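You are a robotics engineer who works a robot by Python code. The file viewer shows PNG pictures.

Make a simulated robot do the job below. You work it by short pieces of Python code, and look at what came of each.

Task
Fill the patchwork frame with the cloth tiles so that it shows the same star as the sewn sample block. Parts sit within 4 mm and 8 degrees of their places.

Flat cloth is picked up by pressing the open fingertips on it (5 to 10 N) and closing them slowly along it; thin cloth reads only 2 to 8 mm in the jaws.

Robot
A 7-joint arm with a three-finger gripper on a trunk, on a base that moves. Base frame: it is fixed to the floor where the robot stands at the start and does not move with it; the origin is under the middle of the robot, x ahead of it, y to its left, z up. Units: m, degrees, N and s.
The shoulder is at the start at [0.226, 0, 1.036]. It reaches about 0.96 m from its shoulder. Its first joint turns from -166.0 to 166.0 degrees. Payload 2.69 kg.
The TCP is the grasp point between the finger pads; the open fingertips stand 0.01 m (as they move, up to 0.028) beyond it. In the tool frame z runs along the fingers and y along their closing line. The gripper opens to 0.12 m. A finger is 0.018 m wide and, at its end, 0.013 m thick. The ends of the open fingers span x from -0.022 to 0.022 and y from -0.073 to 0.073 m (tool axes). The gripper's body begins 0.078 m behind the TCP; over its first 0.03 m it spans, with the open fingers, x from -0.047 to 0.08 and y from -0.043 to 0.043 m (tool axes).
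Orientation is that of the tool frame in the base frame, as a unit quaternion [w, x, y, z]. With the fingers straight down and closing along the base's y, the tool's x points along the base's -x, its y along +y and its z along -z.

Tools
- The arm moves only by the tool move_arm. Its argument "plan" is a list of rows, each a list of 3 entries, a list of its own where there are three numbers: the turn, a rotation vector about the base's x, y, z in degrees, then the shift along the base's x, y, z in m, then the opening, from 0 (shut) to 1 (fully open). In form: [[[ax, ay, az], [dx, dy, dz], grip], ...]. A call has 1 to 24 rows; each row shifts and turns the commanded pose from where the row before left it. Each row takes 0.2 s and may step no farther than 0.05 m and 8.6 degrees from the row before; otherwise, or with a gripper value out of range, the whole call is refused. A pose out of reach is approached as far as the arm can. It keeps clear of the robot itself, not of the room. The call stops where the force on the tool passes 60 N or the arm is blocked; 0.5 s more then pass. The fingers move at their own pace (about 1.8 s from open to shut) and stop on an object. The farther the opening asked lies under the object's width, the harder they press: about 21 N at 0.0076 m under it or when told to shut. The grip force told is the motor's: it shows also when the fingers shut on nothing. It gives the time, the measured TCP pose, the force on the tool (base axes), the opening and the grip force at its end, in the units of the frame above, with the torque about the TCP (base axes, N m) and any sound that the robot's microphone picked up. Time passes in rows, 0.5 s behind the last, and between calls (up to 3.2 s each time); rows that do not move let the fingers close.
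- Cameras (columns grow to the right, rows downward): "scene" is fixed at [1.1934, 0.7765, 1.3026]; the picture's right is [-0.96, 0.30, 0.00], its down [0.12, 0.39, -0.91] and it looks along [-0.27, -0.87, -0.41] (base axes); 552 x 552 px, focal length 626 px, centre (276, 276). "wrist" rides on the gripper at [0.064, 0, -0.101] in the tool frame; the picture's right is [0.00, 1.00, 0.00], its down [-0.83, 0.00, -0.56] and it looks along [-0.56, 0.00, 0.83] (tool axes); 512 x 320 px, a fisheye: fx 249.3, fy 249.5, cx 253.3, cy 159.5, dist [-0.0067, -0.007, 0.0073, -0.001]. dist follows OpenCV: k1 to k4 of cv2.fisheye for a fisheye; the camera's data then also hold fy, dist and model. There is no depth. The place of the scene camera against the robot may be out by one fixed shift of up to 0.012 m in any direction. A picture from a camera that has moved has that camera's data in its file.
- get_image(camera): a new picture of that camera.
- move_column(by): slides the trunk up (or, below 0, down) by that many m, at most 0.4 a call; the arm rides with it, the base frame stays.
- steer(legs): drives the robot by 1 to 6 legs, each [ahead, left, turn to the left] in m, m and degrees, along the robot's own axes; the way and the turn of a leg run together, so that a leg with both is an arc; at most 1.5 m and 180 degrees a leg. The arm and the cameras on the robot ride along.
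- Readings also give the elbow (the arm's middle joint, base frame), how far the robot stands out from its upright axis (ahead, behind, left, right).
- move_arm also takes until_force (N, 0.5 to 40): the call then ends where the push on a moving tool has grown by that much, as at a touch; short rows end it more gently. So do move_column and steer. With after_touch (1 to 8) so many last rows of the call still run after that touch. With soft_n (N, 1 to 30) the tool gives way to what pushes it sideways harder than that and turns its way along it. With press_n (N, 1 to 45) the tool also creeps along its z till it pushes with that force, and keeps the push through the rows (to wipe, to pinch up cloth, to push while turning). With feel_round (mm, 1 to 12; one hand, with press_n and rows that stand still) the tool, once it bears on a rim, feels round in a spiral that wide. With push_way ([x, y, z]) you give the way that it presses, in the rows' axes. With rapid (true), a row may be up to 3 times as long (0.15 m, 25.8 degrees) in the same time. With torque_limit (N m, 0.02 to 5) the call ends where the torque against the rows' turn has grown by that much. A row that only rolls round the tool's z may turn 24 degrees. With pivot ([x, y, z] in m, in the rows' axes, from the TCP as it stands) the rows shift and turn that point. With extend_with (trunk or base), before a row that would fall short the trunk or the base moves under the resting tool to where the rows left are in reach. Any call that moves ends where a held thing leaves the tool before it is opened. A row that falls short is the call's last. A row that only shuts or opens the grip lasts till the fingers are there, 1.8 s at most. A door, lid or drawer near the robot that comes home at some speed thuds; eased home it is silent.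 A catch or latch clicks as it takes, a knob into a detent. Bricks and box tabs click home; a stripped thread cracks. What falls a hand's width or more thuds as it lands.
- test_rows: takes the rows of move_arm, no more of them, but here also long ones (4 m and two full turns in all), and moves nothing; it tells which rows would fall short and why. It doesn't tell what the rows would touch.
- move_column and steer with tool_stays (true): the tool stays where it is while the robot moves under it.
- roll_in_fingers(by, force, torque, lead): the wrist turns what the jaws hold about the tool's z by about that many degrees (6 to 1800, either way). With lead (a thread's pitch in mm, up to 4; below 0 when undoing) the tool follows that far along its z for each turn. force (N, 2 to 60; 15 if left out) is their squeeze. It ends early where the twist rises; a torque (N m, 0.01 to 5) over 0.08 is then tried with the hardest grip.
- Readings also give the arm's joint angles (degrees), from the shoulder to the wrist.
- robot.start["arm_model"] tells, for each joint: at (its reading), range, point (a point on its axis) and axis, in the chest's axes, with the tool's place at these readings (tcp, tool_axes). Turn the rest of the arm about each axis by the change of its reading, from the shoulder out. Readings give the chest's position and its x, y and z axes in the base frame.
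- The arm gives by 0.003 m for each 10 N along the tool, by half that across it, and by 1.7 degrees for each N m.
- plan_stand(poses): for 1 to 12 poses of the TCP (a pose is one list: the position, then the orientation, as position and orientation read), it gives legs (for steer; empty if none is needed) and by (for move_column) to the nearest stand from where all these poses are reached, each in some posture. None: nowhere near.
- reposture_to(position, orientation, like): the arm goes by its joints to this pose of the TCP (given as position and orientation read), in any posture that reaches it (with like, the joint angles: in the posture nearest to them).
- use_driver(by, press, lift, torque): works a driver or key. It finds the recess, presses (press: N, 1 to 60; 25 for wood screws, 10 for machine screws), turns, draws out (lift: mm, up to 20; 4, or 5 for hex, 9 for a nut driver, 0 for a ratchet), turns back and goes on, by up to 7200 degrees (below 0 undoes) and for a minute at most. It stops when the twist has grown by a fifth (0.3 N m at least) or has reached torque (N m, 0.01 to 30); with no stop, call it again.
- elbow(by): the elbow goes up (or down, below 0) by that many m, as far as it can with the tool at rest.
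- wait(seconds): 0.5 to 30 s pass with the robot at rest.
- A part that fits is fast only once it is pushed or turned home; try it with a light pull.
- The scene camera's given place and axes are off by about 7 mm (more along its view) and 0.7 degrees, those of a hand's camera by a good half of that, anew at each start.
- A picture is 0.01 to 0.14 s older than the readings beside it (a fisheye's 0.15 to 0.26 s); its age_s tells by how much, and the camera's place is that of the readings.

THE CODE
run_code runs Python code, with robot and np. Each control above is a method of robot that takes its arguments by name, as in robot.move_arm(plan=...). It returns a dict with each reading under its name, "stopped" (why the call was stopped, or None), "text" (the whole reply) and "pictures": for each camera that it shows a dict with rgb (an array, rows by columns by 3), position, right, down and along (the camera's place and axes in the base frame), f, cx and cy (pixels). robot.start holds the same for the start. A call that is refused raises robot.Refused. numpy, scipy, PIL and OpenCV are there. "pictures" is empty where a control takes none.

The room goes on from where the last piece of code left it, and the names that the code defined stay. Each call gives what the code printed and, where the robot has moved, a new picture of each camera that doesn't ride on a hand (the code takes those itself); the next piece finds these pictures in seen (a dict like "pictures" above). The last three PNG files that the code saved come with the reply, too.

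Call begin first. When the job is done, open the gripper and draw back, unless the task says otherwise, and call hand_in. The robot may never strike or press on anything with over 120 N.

Request:
begin()

```text
The code runs in /workdir/runs/start0.
time_s: 0.0
position: [0.3075, -0.4222, 1.1033]
orientation: [-0.001, 0.001, 1.0, 0.001]
force: [-0.7, -0.5, 1.0]
wrist_torque: [0.0, 0.01, -0.03]
width: 0.12
finger_force: 0.1
joint angles: [25.7, 110.3, 60.7, 97.9, 63.5, 114.0, 45.3]
elbow: [0.512, -0.1706, 1.1767]
trunk travel left (down, up): [-0.613, 0.0]
robot x, y, heading: [-0.001, 0.0027, -0.1]
stands out: [0.58, 0.306, 0.306, 0.505]
chest position: [0.125, -0.0006, 1.036]
chest axes: [[1.0, 0.0, 0.0], [0.0, 1.0, 0.0], [0.0, 0.0, 1.0]]
at 0 s; pictures: scene
```

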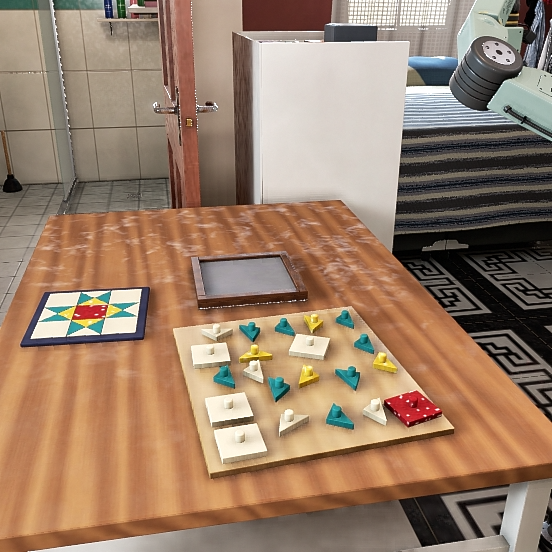

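```python
import pprint
s=robot.start
for k,v in s.items():
    if k!='pictures': print(k, v)
p=s['pictures']['scene']
print({k:v for k,v in p.items() if k!='rgb'})
from PIL import Image
im=Image.fromarray(p['rgb'])
im.crop((150,230,480,500)).resize((1320,1080),Image.BICUBIC).save('a.png')
im.crop((10,270,170,360)).resize((1280,720),Image.BICUBIC).save('b.png')
w=robot.get_image(camera='wrist')
print(w['text'])
print({k:v for k,v in w['pictures']['wrist'].items() if k!='rgb'})
Image.fromarray(w['pictures']['wrist']['rgb']).save('c.png')
```

```text
stopped None
text time_s: 0.0
position: [0.3075, -0.4222, 1.1033]
orientation: [-0.001, 0.001, 1.0, 0.001]
force: [-0.7, -0.5, 1.0]
wrist_torque: [0.0, 0.01, -0.03]
width: 0.12
finger_force: 0.1
joint angles: [25.7, 110.3, 60.7, 97.9, 63.5, 114.0, 45.3]
elbow: [0.512, -0.1706, 1.1767]
trunk travel left (down, up): [-0.613, 0.0]
robot x, y, heading: [-0.001, 0.0027, -0.1]
stands out: [0.58, 0.306, 0.306, 0.505]
chest position: [0.125, -0.0006, 1.036]
chest axes: [[1.0, 0.0, 0.0], [0.0, 1.0, 0.0], [0.0, 0.0, 1.0]]
time_s 0.0
position [0.3075, -0.4222, 1.1033]
orientation [-0.001, 0.001, 1.0, 0.001]
force [-0.7, -0.5, 1.0]
wrist_torque [0.0, 0.01, -0.03]
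width 0.12
finger_force 0.1
joint angles [25.7, 110.3, 60.7, 97.9, 63.5, 114.0, 45.3]
elbow [0.512, -0.1706, 1.1767]
trunk travel left (down, up) [-0.613, 0.0]
robot x, y, heading [-0.001, 0.0027, -0.1]
stands out [0.58, 0.306, 0.306, 0.505]
chest position [0.125, -0.0006, 1.036]
chest axes [[1.0, 0.0, 0.0], [0.0, 1.0, 0.0], [0.0, 0.0, 1.0]]
arm_model {'at': [25.75, 110.33, 60.68, 97.87, 63.53, 114.04, 45.26], 'range': [[-164.0, 164.0], [-66.0, 124.0], [-147.0, 147.0], [2.0, 147.0], [-164.0, 164.0], [-115.0, 115.0], [-172.0, 172.0]], 'point': [[0.1, 0.0, 0.1], [0.1, 0.0, 0.0], [0.1912, -0.044, 0.0375], [0.3853, -0.1717, 0.1413], [0.3382, -0.2642, 0.2026], [0.1809, -0.423, 0.3023], [0.1809, -0.423, 0.2323]], 'axis': [[0.0, 0.0, -1.0], [-0.4344, -0.9007, 0.0], [0.8446, -0.4073, 0.3474], [0.0601, -0.5727, -0.8176], [-0.6427, -0.6489, 0.4073], [0.7105, -0.7037, -0.0001], [0.0, 0.0001, -1.0]], 'slides': [False, False, False, False, False, False, False], 'tcp': [0.1809, -0.423, 0.0669], 'tool_axes': [[-1.0, -0.0002, 0.0], [-0.0002, 1.0, 0.0001], [0.0, 0.0001, -1.0]]}
{'position': array([1.1934, 0.7765, 1.3026]), 'right': array([-0.9554,  0.2952,  0.    ]), 'down': array([ 0.1204,  0.3895, -0.9131]), 'along': array([-0.2696, -0.8724, -0.4077]), 'f': 626.2, 'cx': 276.0, 'cy': 276.0, 'age_s': 0.087}
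taken
{'position': array([ 0.2428, -0.422 ,  1.2038]), 'right': array([-4.5e-03,  1.0e+00, -7.0e-04]), 'down': array([0.8312, 0.0042, 0.556 ]), 'along': array([ 0.556 ,  0.0019, -0.8312]), 'f': 249.3, 'cx': 253.3, 'cy': 159.5, 'fy': 249.5, 'dist': array([-0.0067, -0.007 ,  0.0073, -0.001 ]), 'model': 'fisheye', 'age_s': 0.232}
at 0 s; pictures: a.png, b.png, c.png
```

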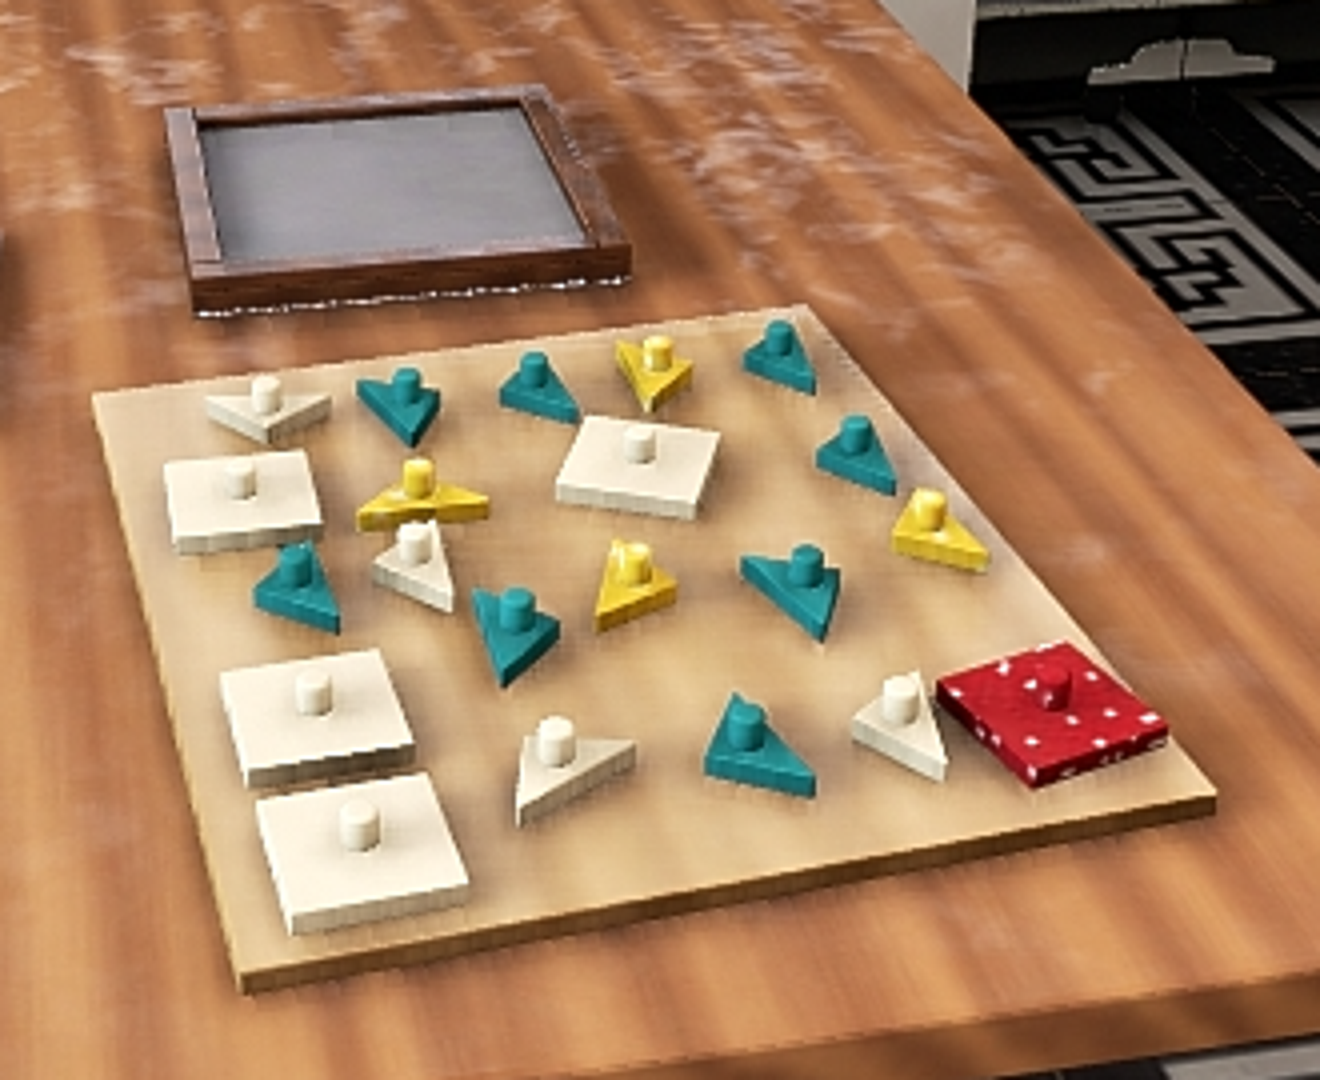

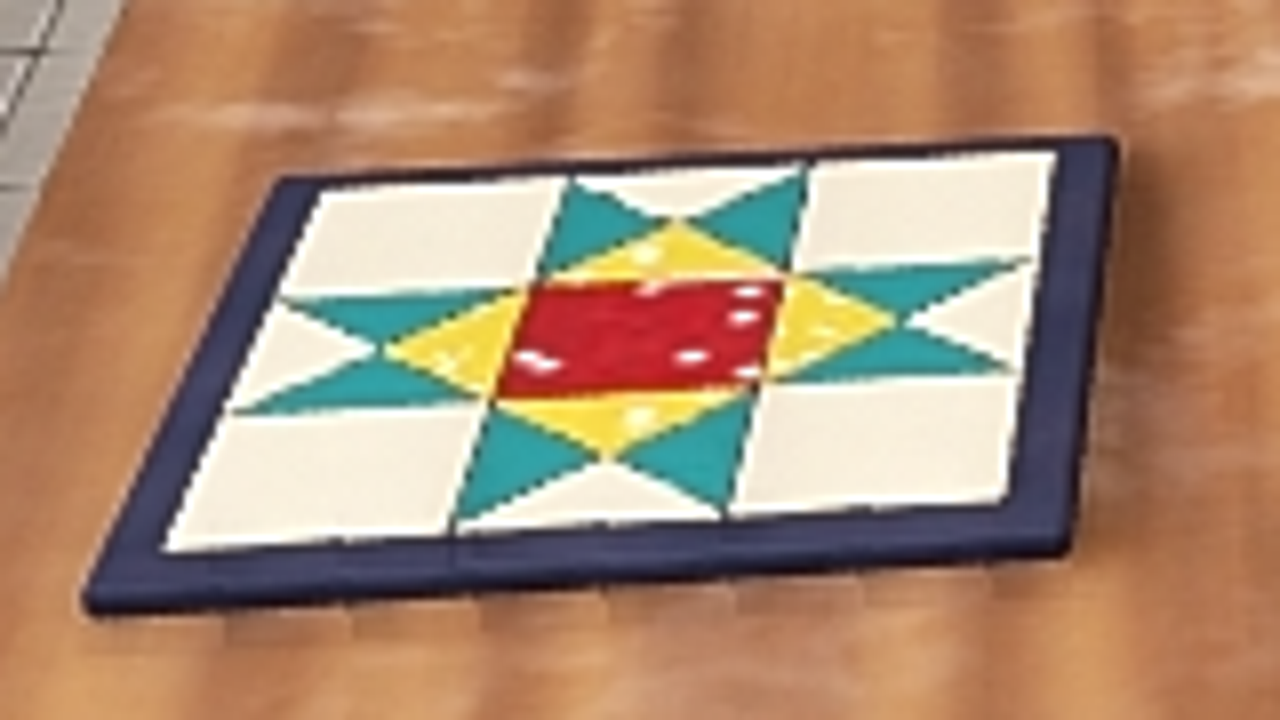

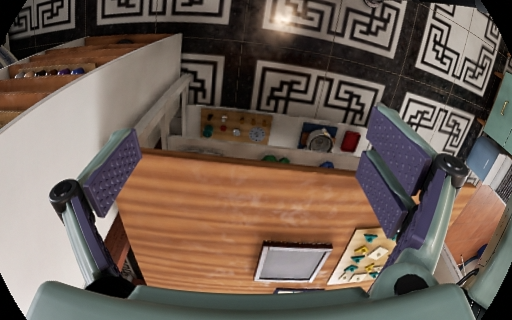

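```python
import cv2, time
from scipy.spatial.transform import Rotation as Rot
from PIL import ImageDraw
def camR(p): return np.array([p['right'],p['down'],p['along']]).T
def ray(p,uv):
    uv=np.atleast_2d(np.array(uv,float))
    if p.get('model')=='fisheye':
        K=np.array([[p['f'],0,p['cx']],[0,p['fy'],p['cy']],[0,0,1]])
        x=(uv[:,0]-p['cx'])/p['f']; y=(uv[:,1]-p['cy'])/p['fy']
        td=np.hypot(x,y); th=td.copy(); k=p['dist']
        for i in range(10):
            th=td/(1+k[0]*th**2+k[1]*th**4+k[2]*th**6+k[3]*th**8)
        s=np.sin(th)/np.maximum(td,1e-9)
        d=np.stack([x*s,y*s,np.cos(th)],1)
    else:
        d=np.stack([(uv[:,0]-p['cx'])/p['f'],(uv[:,1]-p['cy'])/p['f'],np.ones(len(uv))],1)
    d=d@camR(p).T
    return d/np.linalg.norm(d,axis=1,keepdims=True)
def proj(p,X):
    X=np.atleast_2d(np.array(X,float))
    c=(X-p['position'])@camR(p)
    if p.get('model')=='fisheye':
        r=np.hypot(c[:,0],c[:,1]); th=np.arctan2(r,c[:,2]); k=p['dist']
        td=th*(1+k[0]*th**2+k[1]*th**4+k[2]*th**6+k[3]*th**8)
        s=td/np.maximum(r,1e-12)
        return np.stack([p['cx']+p['f']*c[:,0]*s,p['cy']+p['fy']*c[:,1]*s],1)
    return np.stack([p['cx']+p['f']*c[:,0]/c[:,2],p['cy']+p['f']*c[:,1]/c[:,2]],1)
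def onz(p,uv,z):
    d=ray(p,uv); t=(z-p['position'][2])/d[:,2]
    return p['position']+d*t[:,None]
def tri(obs):
    A=np.zeros((3,3));b=np.zeros(3)
    for p,uv in obs:
        d=ray(p,uv)[0]; M=np.eye(3)-np.outer(d,d); A+=M; b+=M@p['position']
    X=np.linalg.solve(A,b)
    return X,[np.round(proj(p,X)[0]-uv,1) for p,uv in obs]
S0=s['pictures']['scene']; W0=w['pictures']['wrist']
print(tri([(S0,(286,252)),(W0,(265,241))]))
print(tri([(S0,(307,291)),(W0,(332,245))]))
print(tri([(S0,(197,297)),(W0,(311,284))]))
print(tri([(S0,(191,257)),(W0,(254,280))]))
print(tri([(S0,(351,306)),(W0,(356,229))]))
print(tri([(S0,(173,328)),(W0,(327,285))]))
```

```text
(array([ 0.79841661, -0.39511267,  0.79448621]), [array([4.8, 5.3]), array([-2.6,  4.8])])
(array([ 0.82142175, -0.20047009,  0.79730167]), [array([5.2, 4.5]), array([-2.3,  3.8])])
(array([ 1.02824881, -0.22271391,  0.80814092]), [array([2.2, 2.8]), array([-0.8,  1.6])])
(array([ 1.00268362, -0.4203734 ,  0.80125494]), [array([2.6, 3.9]), array([-1.2,  2.5])])
(array([ 0.76030071, -0.14038715,  0.78933846]), [array([4.6, 3. ]), array([-2. ,  2.9])])
(array([ 1.08252338, -0.14919804,  0.79175126]), [array([2.8, 3.4]), array([-0.8,  1.8])])
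at 0 s; pictures: none, as the robot has not moved
```

```python
np.set_printoptions(precision=4,suppress=True,linewidth=160)
for z in (0.76,0.78,0.80):
    print(z)
    print('table',onz(S0,[(341,200),(50,216),(552,463),(0,530),(450,320)],z))
    print('tray',onz(S0,[(351,306),(173,328),(211,473),(454,429)],z+.01))
    print('frame',onz(S0,[(286,252),(191,257),(197,297),(307,291)],z+.02))
    print('sample',onz(S0,[(45,292),(149,287),(144,337),(20,345)],z+.005))
print(onz(W0,[(140,150),(250,160),(355,172),(470,185)],0.78))
Image.fromarray(W0['rgb']).resize((1536,960),Image.BICUBIC).save('c.png')
```

```text
0.76
table [[ 0.4927 -0.8484  0.76  ]
 [ 1.3013 -0.9456  0.76  ]
 [ 0.6712  0.2773  0.76  ]
 [ 1.3331  0.1876  0.76  ]
 [ 0.5878 -0.1009  0.76  ]]
tray [[ 0.7471 -0.189   0.77  ]
 [ 1.0805 -0.2023  0.77  ]
 [ 1.0918  0.1783  0.77  ]
 [ 0.7613  0.1911  0.77  ]]
frame [[ 0.7875 -0.4611  0.78  ]
 [ 0.996  -0.4947  0.78  ]
 [ 1.0205 -0.2925  0.78  ]
 [ 0.8114 -0.2557  0.78  ]]
sample [[ 1.3006 -0.435   0.765 ]
 [ 1.0999 -0.3976  0.765 ]
 [ 1.1323 -0.1941  0.765 ]
 [ 1.3354 -0.2284  0.765 ]]
0.78
table [[ 0.5185 -0.7885  0.78  ]
 [ 1.2973 -0.8821  0.78  ]
 [ 0.6905  0.2957  0.78  ]
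 [ 1.328   0.2093  0.78  ]
 [ 0.6102 -0.0686  0.78  ]]
tray [[ 0.7639 -0.1527  0.79  ]
 [ 1.0848 -0.1655  0.79  ]
 [ 1.0956  0.2008  0.79  ]
 [ 0.7775  0.2131  0.79  ]]
frame [[ 0.803  -0.4137  0.8   ]
 [ 1.0035 -0.446   0.8   ]
 [ 1.0271 -0.2516  0.8   ]
 [ 0.826  -0.2162  0.8   ]]
sample [[ 1.2966 -0.3899  0.785 ]
 [ 1.1034 -0.3539  0.785 ]
 [ 1.1345 -0.158   0.785 ]
 [ 1.3301 -0.191   0.785 ]]
0.8
table [[ 0.5444 -0.7286  0.8   ]
 [ 1.2933 -0.8186  0.8   ]
 [ 0.7097  0.3141  0.8   ]
 [ 1.3228  0.231   0.8   ]
 [ 0.6325 -0.0362  0.8   ]]
tray [[ 0.7807 -0.1165  0.81  ]
 [ 1.089  -0.1288  0.81  ]
 [ 1.0994  0.2233  0.81  ]
 [ 0.7938  0.2351  0.81  ]]
frame [[ 0.8186 -0.3664  0.82  ]
 [ 1.0111 -0.3974  0.82  ]
 [ 1.0337 -0.2107  0.82  ]
 [ 0.8406 -0.1767  0.82  ]]
sample [[ 1.2926 -0.3449  0.805 ]
 [ 1.1068 -0.3102  0.805 ]
 [ 1.1368 -0.1219  0.805 ]
 [ 1.3248 -0.1536  0.805 ]]
[[ 0.503  -0.6643  0.78  ]
 [ 0.5275 -0.4278  0.78  ]
 [ 0.559  -0.1919  0.78  ]
 [ 0.6187  0.2564  0.78  ]]
at 0 s; pictures: c.png
```

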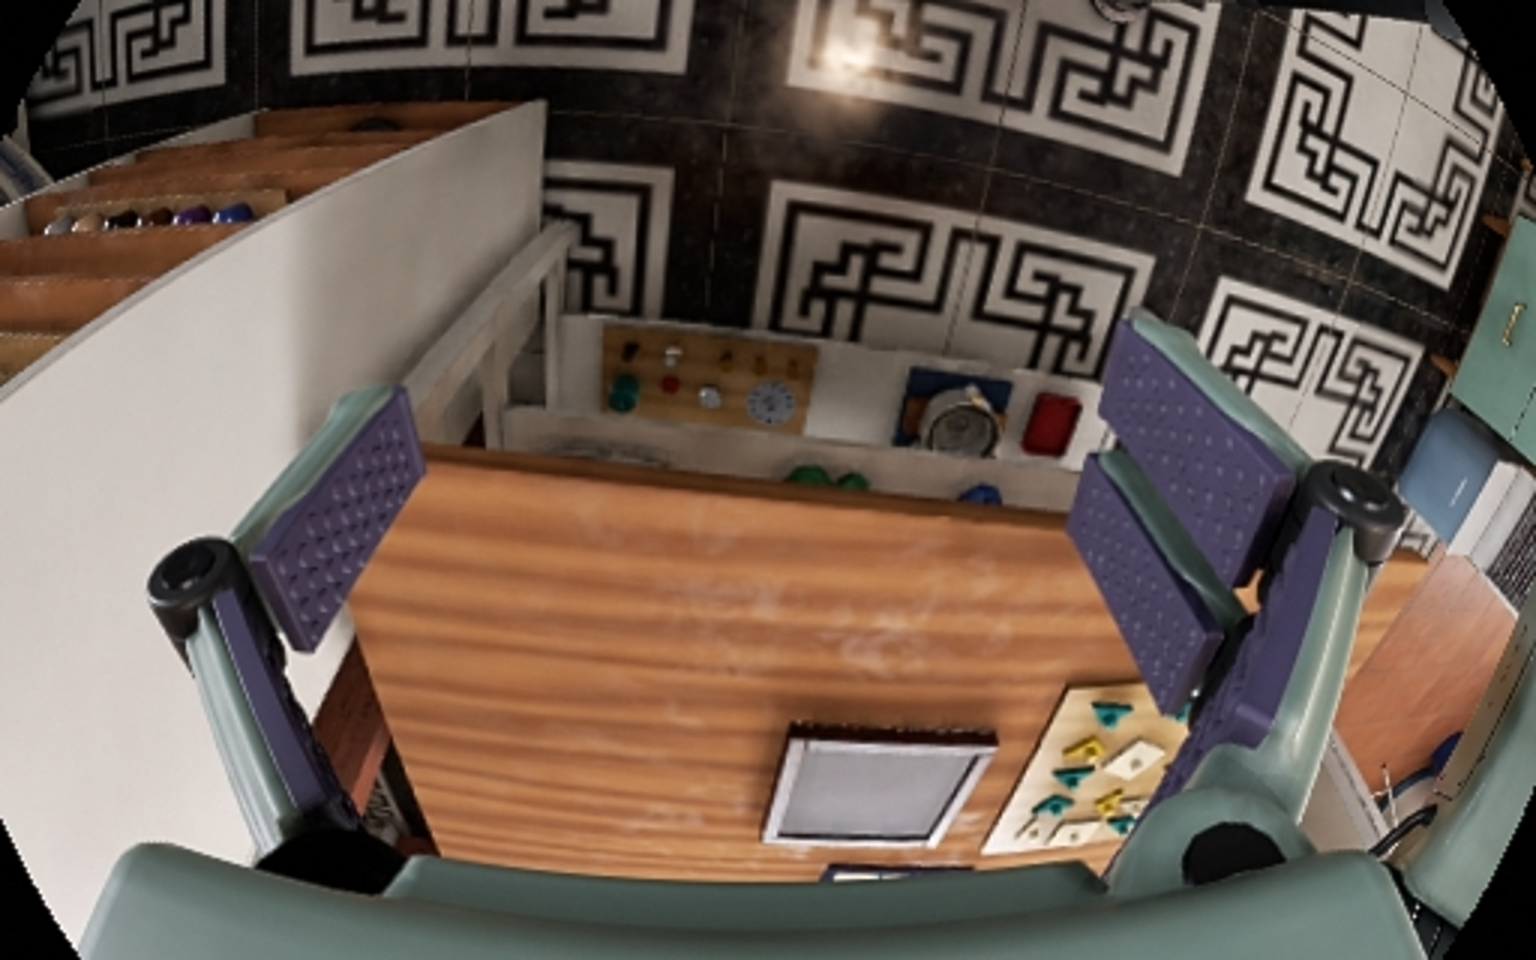

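```python
def Rq(q): return Rot.from_quat([q[1],q[2],q[3],q[0]])
def qR(R): q=R.as_quat(); return [float(q[3]),float(q[0]),float(q[1]),float(q[2])]
R0=Rq([0,0,1,0])
def Ryaw(a,tilt=0): return Rot.from_euler('z',a,degrees=True)*Rot.from_euler('y',tilt,degrees=True)*R0
poses=[[1.07,0.17,0.82]+qR(Ryaw(0)),[1.07,-0.14,0.82]+qR(Ryaw(0)),[1.0,-0.42,0.82]+qR(Ryaw(0)),[0.8,0.18,0.82]+qR(Ryaw(0)),[0.83,-0.39,0.82]+qR(Ryaw(0))]
r=robot.plan_stand(poses=poses); print(r)
print([m for m in dir(robot) if not m.startswith('_')])
```

```text
{'stopped': None, 'text': 'legs: [[0.375, -0.075, 0.0]]\nby: 0.0', 'legs': [[0.375, -0.075, 0.0]], 'by': 0.0, 'pictures': {}}
['Refused', 'start']
at 0 s; pictures: scene
```

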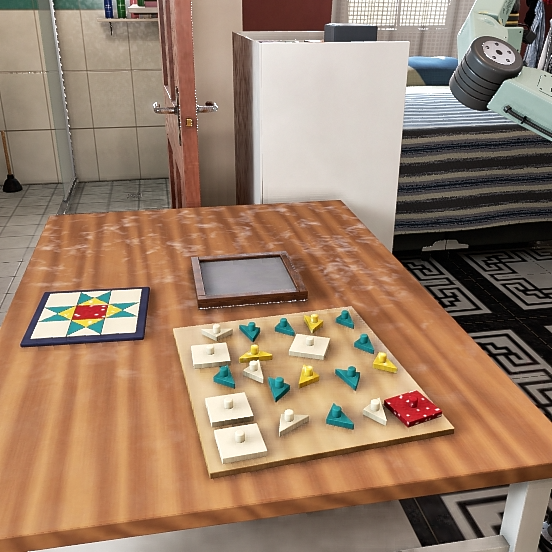

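```python
ST={'last':s,'grip':1.0}
def cur():
    r=ST['last']; return np.array(r['position']),Rq(r['orientation'])
def mv(plan,**kw):
    r=robot.move_arm(plan=plan,**kw); ST['last']=r; ST['grip']=plan[-1][2]
    if r['stopped']: print('STOPPED:',r['stopped'])
    return r
def rows_for(dp,dR,grip,step=0.04,astep=7.5,nmin=1):
    rv=dR.as_rotvec(degrees=True)
    n=int(max(nmin,np.ceil(np.linalg.norm(dp)/step),np.ceil(np.linalg.norm(rv)/astep)))
    return [[[float(x) for x in rv/n],[float(x) for x in np.array(dp)/n],float(grip)] for i in range(n)]
def run_rows(rows,**kw):
    for i in range(0,len(rows),24):
        r=mv(rows[i:i+24],**kw)
        if r['stopped']: break
    return r
def goto(p,R=None,grip=None,test=False,step=0.04,**kw):
    p0,Rc=cur()
    if R is None: R=Rc
    if grip is None: grip=ST['grip']
    rows=rows_for(np.array(p)-p0,R*Rc.inv(),grip,step=step)
    if test:
        return robot.test_rows(plan=rows[:24])['text']
    return run_rows(rows,**kw)
def brief(r=None):
    r=r or ST['last']
    R=Rq(r['orientation']); e=(R*R0.inv()).as_euler('ZYX',degrees=True)
    print('t',r['time_s'],'p',r['position'],'ypr',np.round(e,1),'F',r['force'],'w',r['width'],'ff',r['finger_force'],'J',r['joint angles'],'elb',r['elbow'])
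def snap(cam='wrist'):
    r=robot.get_image(camera=cam); return r['pictures'][cam]
def save(p,name,scale=3,box=None):
    im=Image.fromarray(p['rgb'] if isinstance(p,dict) else p)
    if box: im=im.crop(box)
    im.resize((int(im.width*scale),int(im.height*scale)),Image.BICUBIC).save(name)
print(goto([0.45,-0.45,1.10],Ryaw(90),test=True))
r=goto([0.45,-0.45,1.10],Ryaw(90)); print(r['text'])
W1=snap(); save(W1,'a.png')
```

```text
every row is in reach
time_s: 3.0
position: [0.4507, -0.4514, 1.0994]
orientation: [0.0, 0.71, -0.704, -0.003]
force: [0.0, 0.1, -0.6]
wrist_torque: [0.0, 0.01, 0.01]
width: 0.12
finger_force: 0.0
joint angles: [15.0, 120.1, 76.6, 83.1, 60.5, 105.1, -16.1]
elbow: [0.5123, -0.112, 1.2219]
joints allow a turn about the tool's z of: [190.0, -150.0]
trunk travel left (down, up): [-0.613, 0.0]
robot x, y, heading: [-0.001, 0.0027, -0.1]
stands out: [0.588, 0.306, 0.306, 0.538]
chest position: [0.1262, -0.0002, 1.0369]
chest axes: [[1.0, 0.0, 0.0], [0.0, 1.0, -0.0001], [0.0, 0.0001, 1.0]]
at 3 s; pictures: scene, a.png
```

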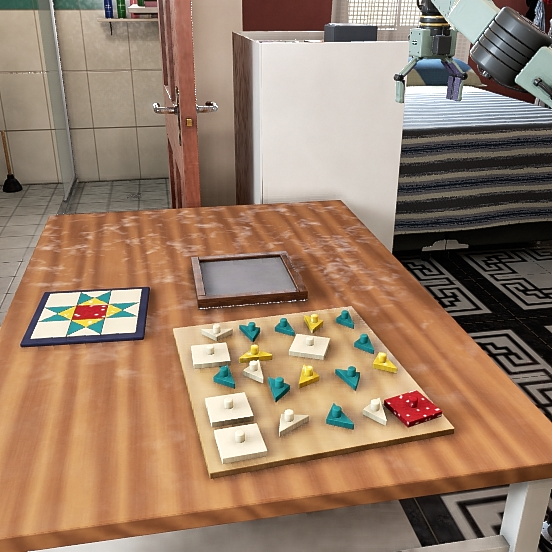

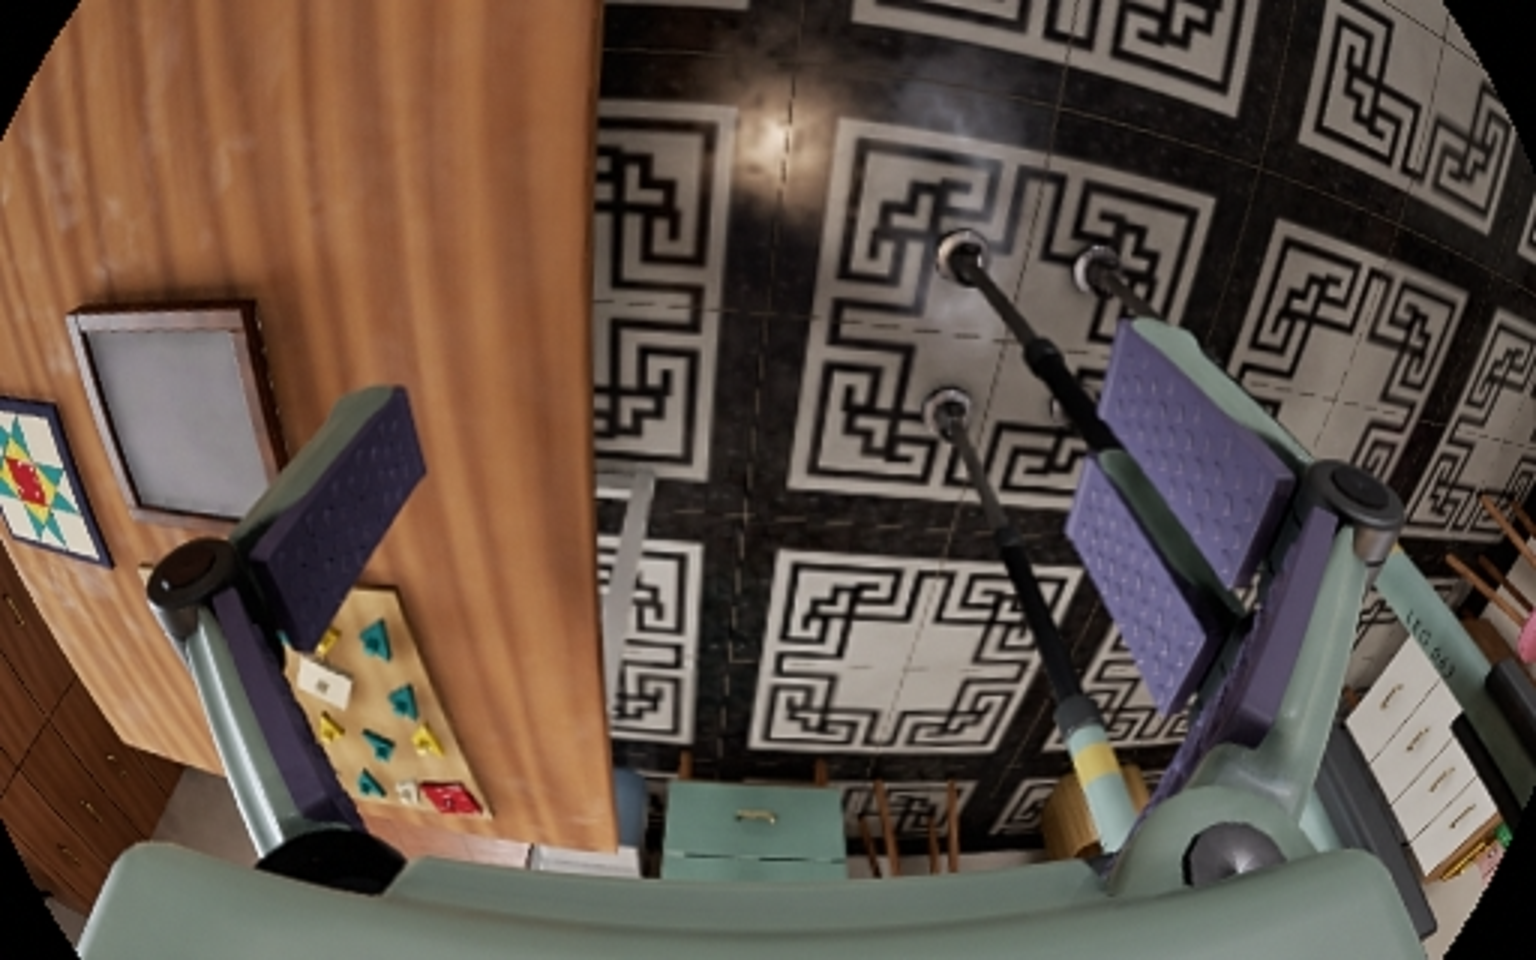

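```python
print('feet',onz(W1,np.array([(962,255),(1098,270),(946,410)])/3,0.04))
for z in (0.76,0.78,0.8):
  print('edge',onz(W1,np.array([(600,10),(592,300),(597,600),(615,850)])/3,z))
print(tri([(S0,(286,252)),(W0,(265,241)),(W1,(252/3,302/3))]))
print(tri([(S0,(191,257)),(W0,(254,280)),(W1,(68/3,314/3))]))
print(tri([(S0,(351,306)),(W0,(356,229)),(W1,(395/3,590/3))]))
print(tri([(W0,(356,229)),(W1,(395/3,590/3))]))
print(tri([(S0,(454,429)),(W1,(490/3,816/3))]))
print('leg',onz(W1,np.array([(645,470)])/3,0.0))
```

```text
feet [[ 0.1133 -0.1777  0.04  ]
 [-0.1377 -0.172   0.04  ]
 [ 0.1044  0.1134  0.04  ]]
edge [[ 0.5395 -0.5338  0.76  ]
 [ 0.5538 -0.3534  0.76  ]
 [ 0.5781 -0.0976  0.76  ]
 [ 0.6205  0.3424  0.76  ]]
edge [[ 0.5355 -0.533   0.78  ]
 [ 0.5491 -0.3608  0.78  ]
 [ 0.5724 -0.1166  0.78  ]
 [ 0.6128  0.3034  0.78  ]]
edge [[ 0.5315 -0.5321  0.8   ]
 [ 0.5444 -0.3681  0.8   ]
 [ 0.5666 -0.1356  0.8   ]
 [ 0.6051  0.2644  0.8   ]]
(array([ 0.7951, -0.3888,  0.7952]), [array([7.2, 5.9]), array([-0.3,  4.3]), array([-3.5, -3.2])])
(array([ 0.9992, -0.409 ,  0.8024]), [array([5.2, 5.2]), array([2.3, 2.4]), array([-3.5, -4.3])])
(array([ 0.7534, -0.1363,  0.791 ]), [array([9.1, 2.7]), array([0.2, 1.6]), array([-4.9, -3. ])])
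(array([ 0.726 , -0.1492,  0.8102]), [array([0.7, 0.8]), array([ 0.4, -1.1])])
(array([0.7603, 0.2157, 0.7889]), [array([12.6, -0.6]), array([-4.1, -2.3])])
leg [[0.6603 0.2751 0.    ]]
at 3 s; pictures: none, as the robot has not moved
```

```python
r=robot.steer(legs=[[0.2,-0.05,0]]); ST['last']=r; print(r['text'])
print(goto([0.55,-0.5,1.05],Ryaw(90,-20),test=True))
r=goto([0.55,-0.5,1.05],Ryaw(90,-20)); brief()
W2=snap(); save(W2,'a.png')
```

```text
time_s: 5.0
position: [0.648, -0.5038, 1.0974]
orientation: [0.0, 0.708, -0.706, -0.001]
force: [-0.7, 0.0, -0.8]
wrist_torque: [0.0, 0.0, -0.03]
width: 0.12
finger_force: 0.1
joint angles: [14.9, 120.1, 76.5, 83.3, 60.5, 105.0, -16.1]
elbow: [0.7119, -0.1635, 1.2236]
trunk travel left (down, up): [-0.614, -0.001]
robot x, y, heading: [0.1979, -0.0516, -0.2]
stands out: [0.588, 0.306, 0.306, 0.538]
chest position: [0.3243, -0.0505, 1.0355]
chest axes: [[1.0, -0.0034, -0.0002], [0.0034, 1.0, 0.0], [0.0002, 0.0, 1.0]]
every row is in reach
t 6.5 p [0.5486, -0.4975, 1.0526] ypr [ 90. -20.   0.] F [-0.2, -0.2, 0.1] w 0.12 ff 0.1 J [31.4, 119.3, 87.0, 81.6, 52.1, 114.7, -28.1] elb [0.6747, -0.2434, 1.2137]
at 7 s; pictures: scene, a.png
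```

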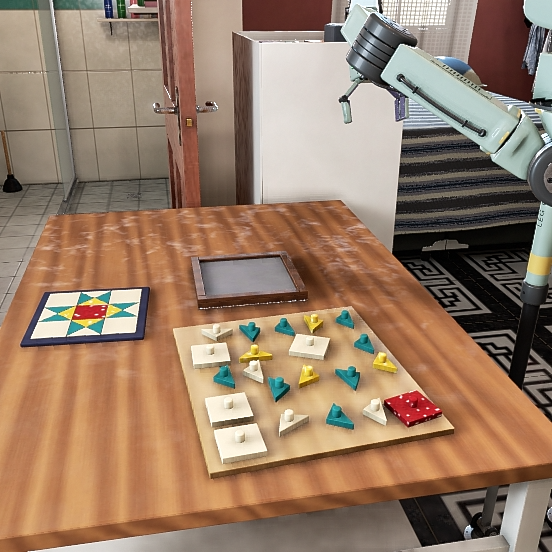

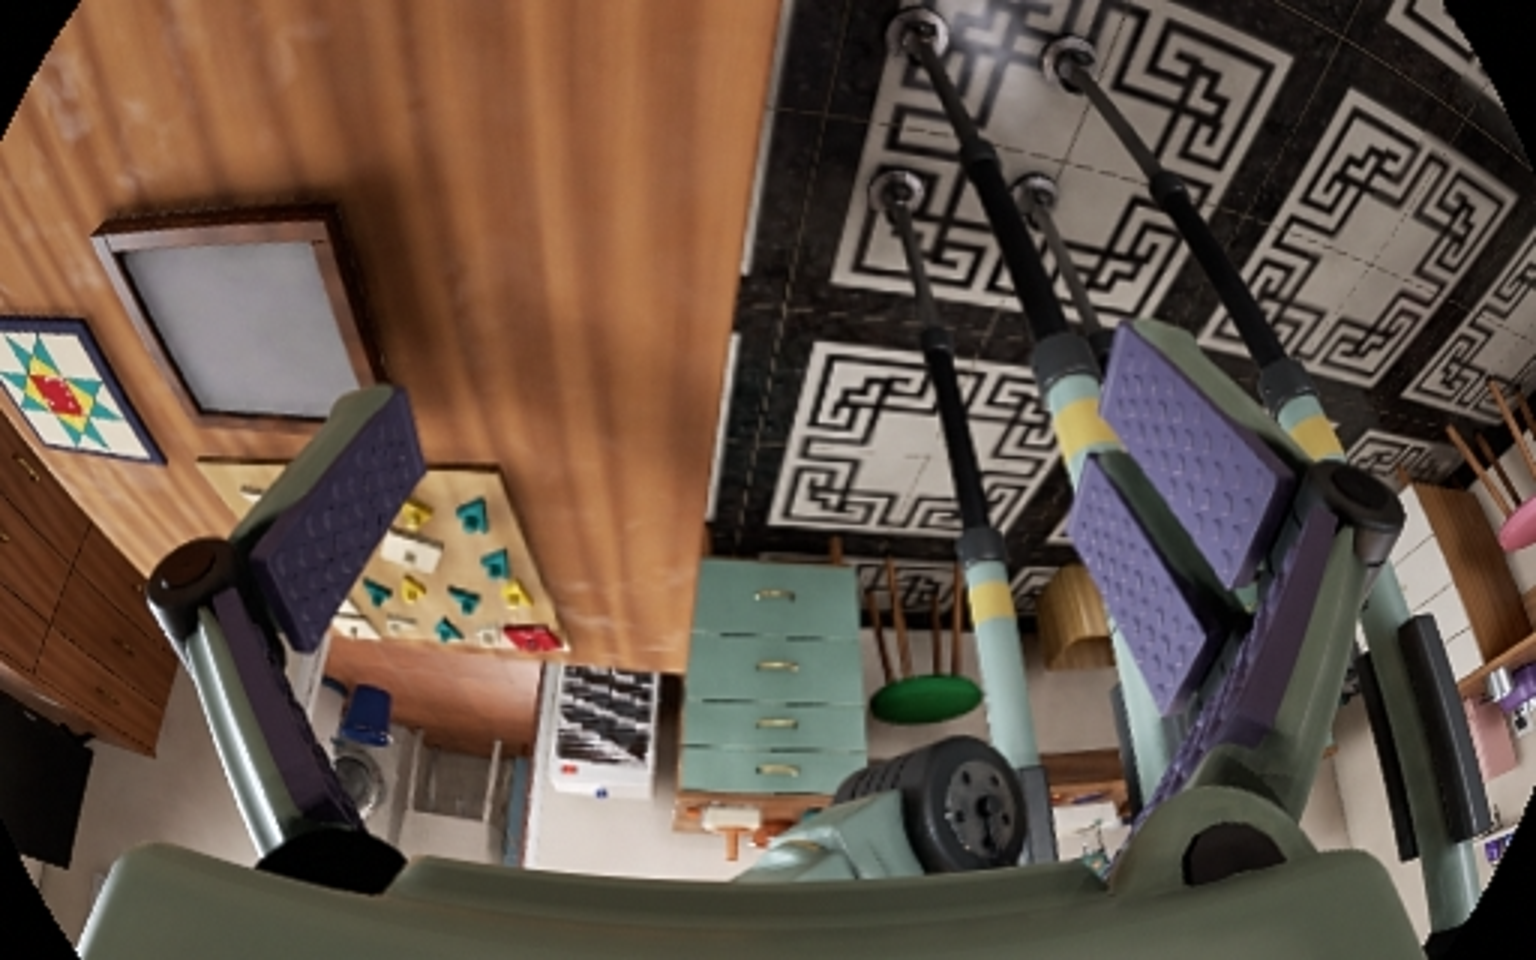

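```python
r=goto([0.68,-0.35,1.05],Ryaw(0)); brief()
r=robot.steer(legs=[[0.10,-0.04,0]]); ST['last']=r; print(r['text'])
print(goto([0.85,-0.33,0.98],Ryaw(0,20),test=True))
r=goto([0.85,-0.33,0.98],Ryaw(0,20)); brief()
W3=snap(); save(W3,'a.png')
```

```text
t 9.6 p [0.6812, -0.3521, 1.0483] ypr [-0.5 -0.1 -0.1] F [0.1, -0.3, -0.6] w 0.12 ff 0.0 J [-11.0, 108.5, 63.1, 110.9, 62.0, 106.5, 71.6] elb [0.7604, -0.0217, 1.1638]
time_s: 11.0
position: [0.7802, -0.3913, 1.0484]
orientation: [0.0, 0.002, 1.0, 0.0]
force: [0.0, 0.5, 0.1]
wrist_torque: [0.01, 0.01, 0.0]
width: 0.12
finger_force: 0.0
joint angles: [-10.9, 108.6, 63.1, 110.9, 62.0, 106.6, 71.3]
elbow: [0.8576, -0.0607, 1.1649]
trunk travel left (down, up): [-0.612, 0.001]
robot x, y, heading: [0.2995, -0.086, -0.3]
stands out: [0.634, 0.306, 0.306, 0.382]
chest position: [0.4255, -0.0907, 1.0351]
chest axes: [[1.0, -0.0054, -0.0004], [0.0054, 1.0, 0.0001], [0.0004, -0.0001, 1.0]]
every row is in reach
t 12.8 p [0.8509, -0.3316, 0.9843] ypr [-0.2 19.9  0.1] F [-0.9, -0.6, -0.1] w 0.12 ff 0.1 J [-23.4, 103.3, 75.0, 103.4, 53.0, 102.5, 92.4] elb [0.859, 0.0149, 1.1267]
at 13 s; pictures: scene, a.png
```

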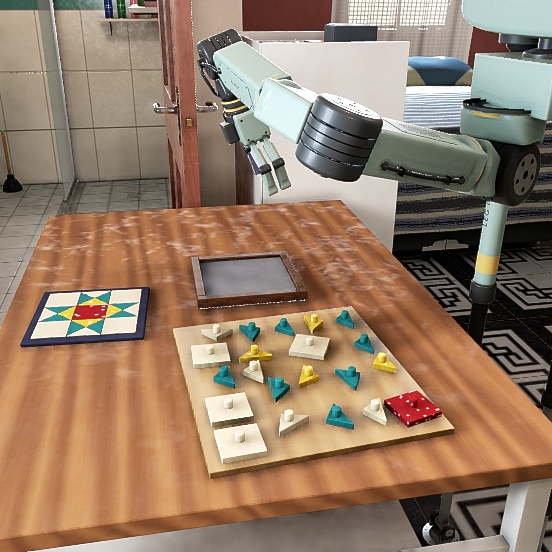

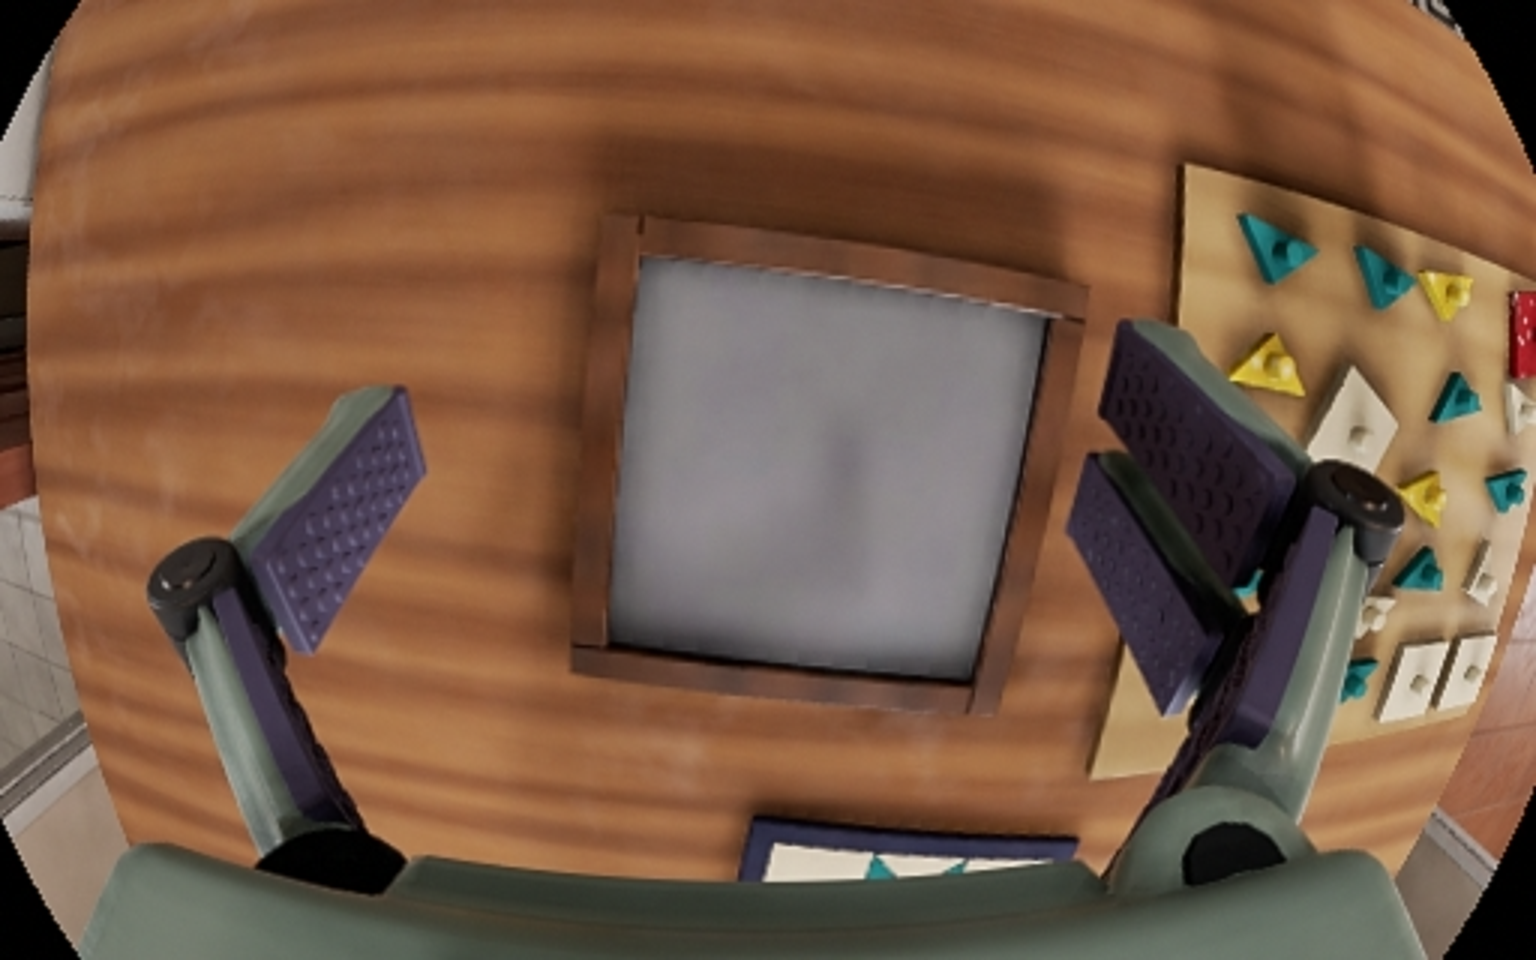

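```python
CMD={'p':np.array(ST['last']['position']),'R':Rq(ST['last']['orientation'])}
LOG=[]
def mv(plan,**kw):
    r=robot.move_arm(plan=plan,**kw); ST['last']=r; ST['grip']=plan[-1][2]
    if r['stopped']:
        print('STOPPED:',r['stopped'])
        CMD['p']=np.array(r['position']); CMD['R']=Rq(r['orientation'])
    else:
        for a,d,g in plan:
            CMD['p']=CMD['p']+np.array(d); CMD['R']=Rot.from_rotvec(a,degrees=True)*CMD['R']
    LOG.append((CMD['p'].copy(),CMD['R'],r))
    return r
def cur(): return CMD['p'].copy(),CMD['R']
def err():
    r=ST['last']
    return np.round((np.array(r['position'])-CMD['p'])*1000,1),np.round((Rq(r['orientation'])*CMD['R'].inv()).as_rotvec(degrees=True),2)
VIEWS=[]
def view(tag=''):
    r=robot.get_image(camera='wrist'); p=r['pictures']['wrist']
    p['cmd']=(CMD['p'].copy(),CMD['R']); p['read']=ST['last']; p['tag']=tag
    VIEWS.append(p); return p
def hold(n=2,grip=None):
    return mv([[[0,0,0],[0,0,0],ST['grip'] if grip is None else grip]]*n)
view('f')
for p,y,t in [([0.86,-0.32,0.90],0,10),([0.90,-0.36,0.92],45,15),([0.90,-0.34,0.92],90,15),([0.88,-0.28,0.92],-45,15),([1.02,-0.28,0.98],0,0)]:
    tt=goto(p,Ryaw(y,t),test=True)
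    if 'every row' not in tt: print(p,y,t,tt); continue
    goto(p,Ryaw(y,t)); hold(); brief(); print(err()); view('f')
def sheet(ps,name,cols=2,scale=1.5):
    h,w=ps[0]['rgb'].shape[:2] if isinstance(ps[0],dict) else ps[0].shape[:2]
    rows=(len(ps)+cols-1)//cols
    im=np.zeros((rows*h,cols*w,3),np.uint8)
    for i,p in enumerate(ps): im[i//cols*h:(i//cols+1)*h,i%cols*w:(i%cols+1)*w]=p['rgb'] if isinstance(p,dict) else p
    save(im,name,scale)
sheet(VIEWS,'a.png')
```

```text
t 14.3 p [0.8615, -0.3187, 0.8989] ypr [ 0.1 10.  -0.5] F [-0.3, 0.6, -0.8] w 0.12 ff 0.0 J [-27.6, 99.5, 81.4, 114.2, 67.9, 93.7, 91.2] elb [0.8559, 0.039, 1.0977]
(array([ 1.5,  1.3, -1.1]), array([-0.45, -0.02,  0.15]))
t 16.7 p [0.8985, -0.3588, 0.9179] ypr [45.2 14.9 -0. ] F [-1.3, 0.0, 0.3] w 0.12 ff 0.1 J [-26.9, 102.8, 83.2, 106.8, 63.7, 83.8, 53.9] elb [0.8522, 0.0333, 1.1204]
(array([-1.5,  1.2, -2.1]), array([ 0.04, -0.04,  0.21]))
t 18.7 p [0.8998, -0.3399, 0.9189] ypr [90.1 15.  -0.1] F [-0.7, -0.5, 0.0] w 0.12 ff 0.0 J [-35.3, 108.3, 83.4, 117.8, 69.1, 72.2, 6.8] elb [0.8236, 0.0748, 1.1533]
(array([-0.2,  0.1, -1.1]), array([ 0.05, -0.14,  0.18]))
t 23.5 p [0.8777, -0.2788, 0.9178] ypr [-45.1  15.1  -0.3] F [0.0, -0.1, 0.3] w 0.12 ff 0.0 J [-26.8, 103.3, 83.1, 109.9, 65.2, 103.2, 139.2] elb [0.8521, 0.034, 1.1243]
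(array([-2.3,  1.2, -2.2]), array([-0.15,  0.24, -0.03]))
t 25.8 p [1.0195, -0.2803, 0.9777] ypr [ 0.2  0.1 -0.2] F [0.1, 0.2, 0.3] w 0.12 ff 0.0 J [-27.5, 110.1, 83.5, 90.2, 69.6, 96.0, 114.6] elb [0.8402, 0.0311, 1.1628]
(array([-0.5, -0.3, -2.3]), array([-0.23,  0.11,  0.23]))
at 26 s; pictures: scene, a.png
```

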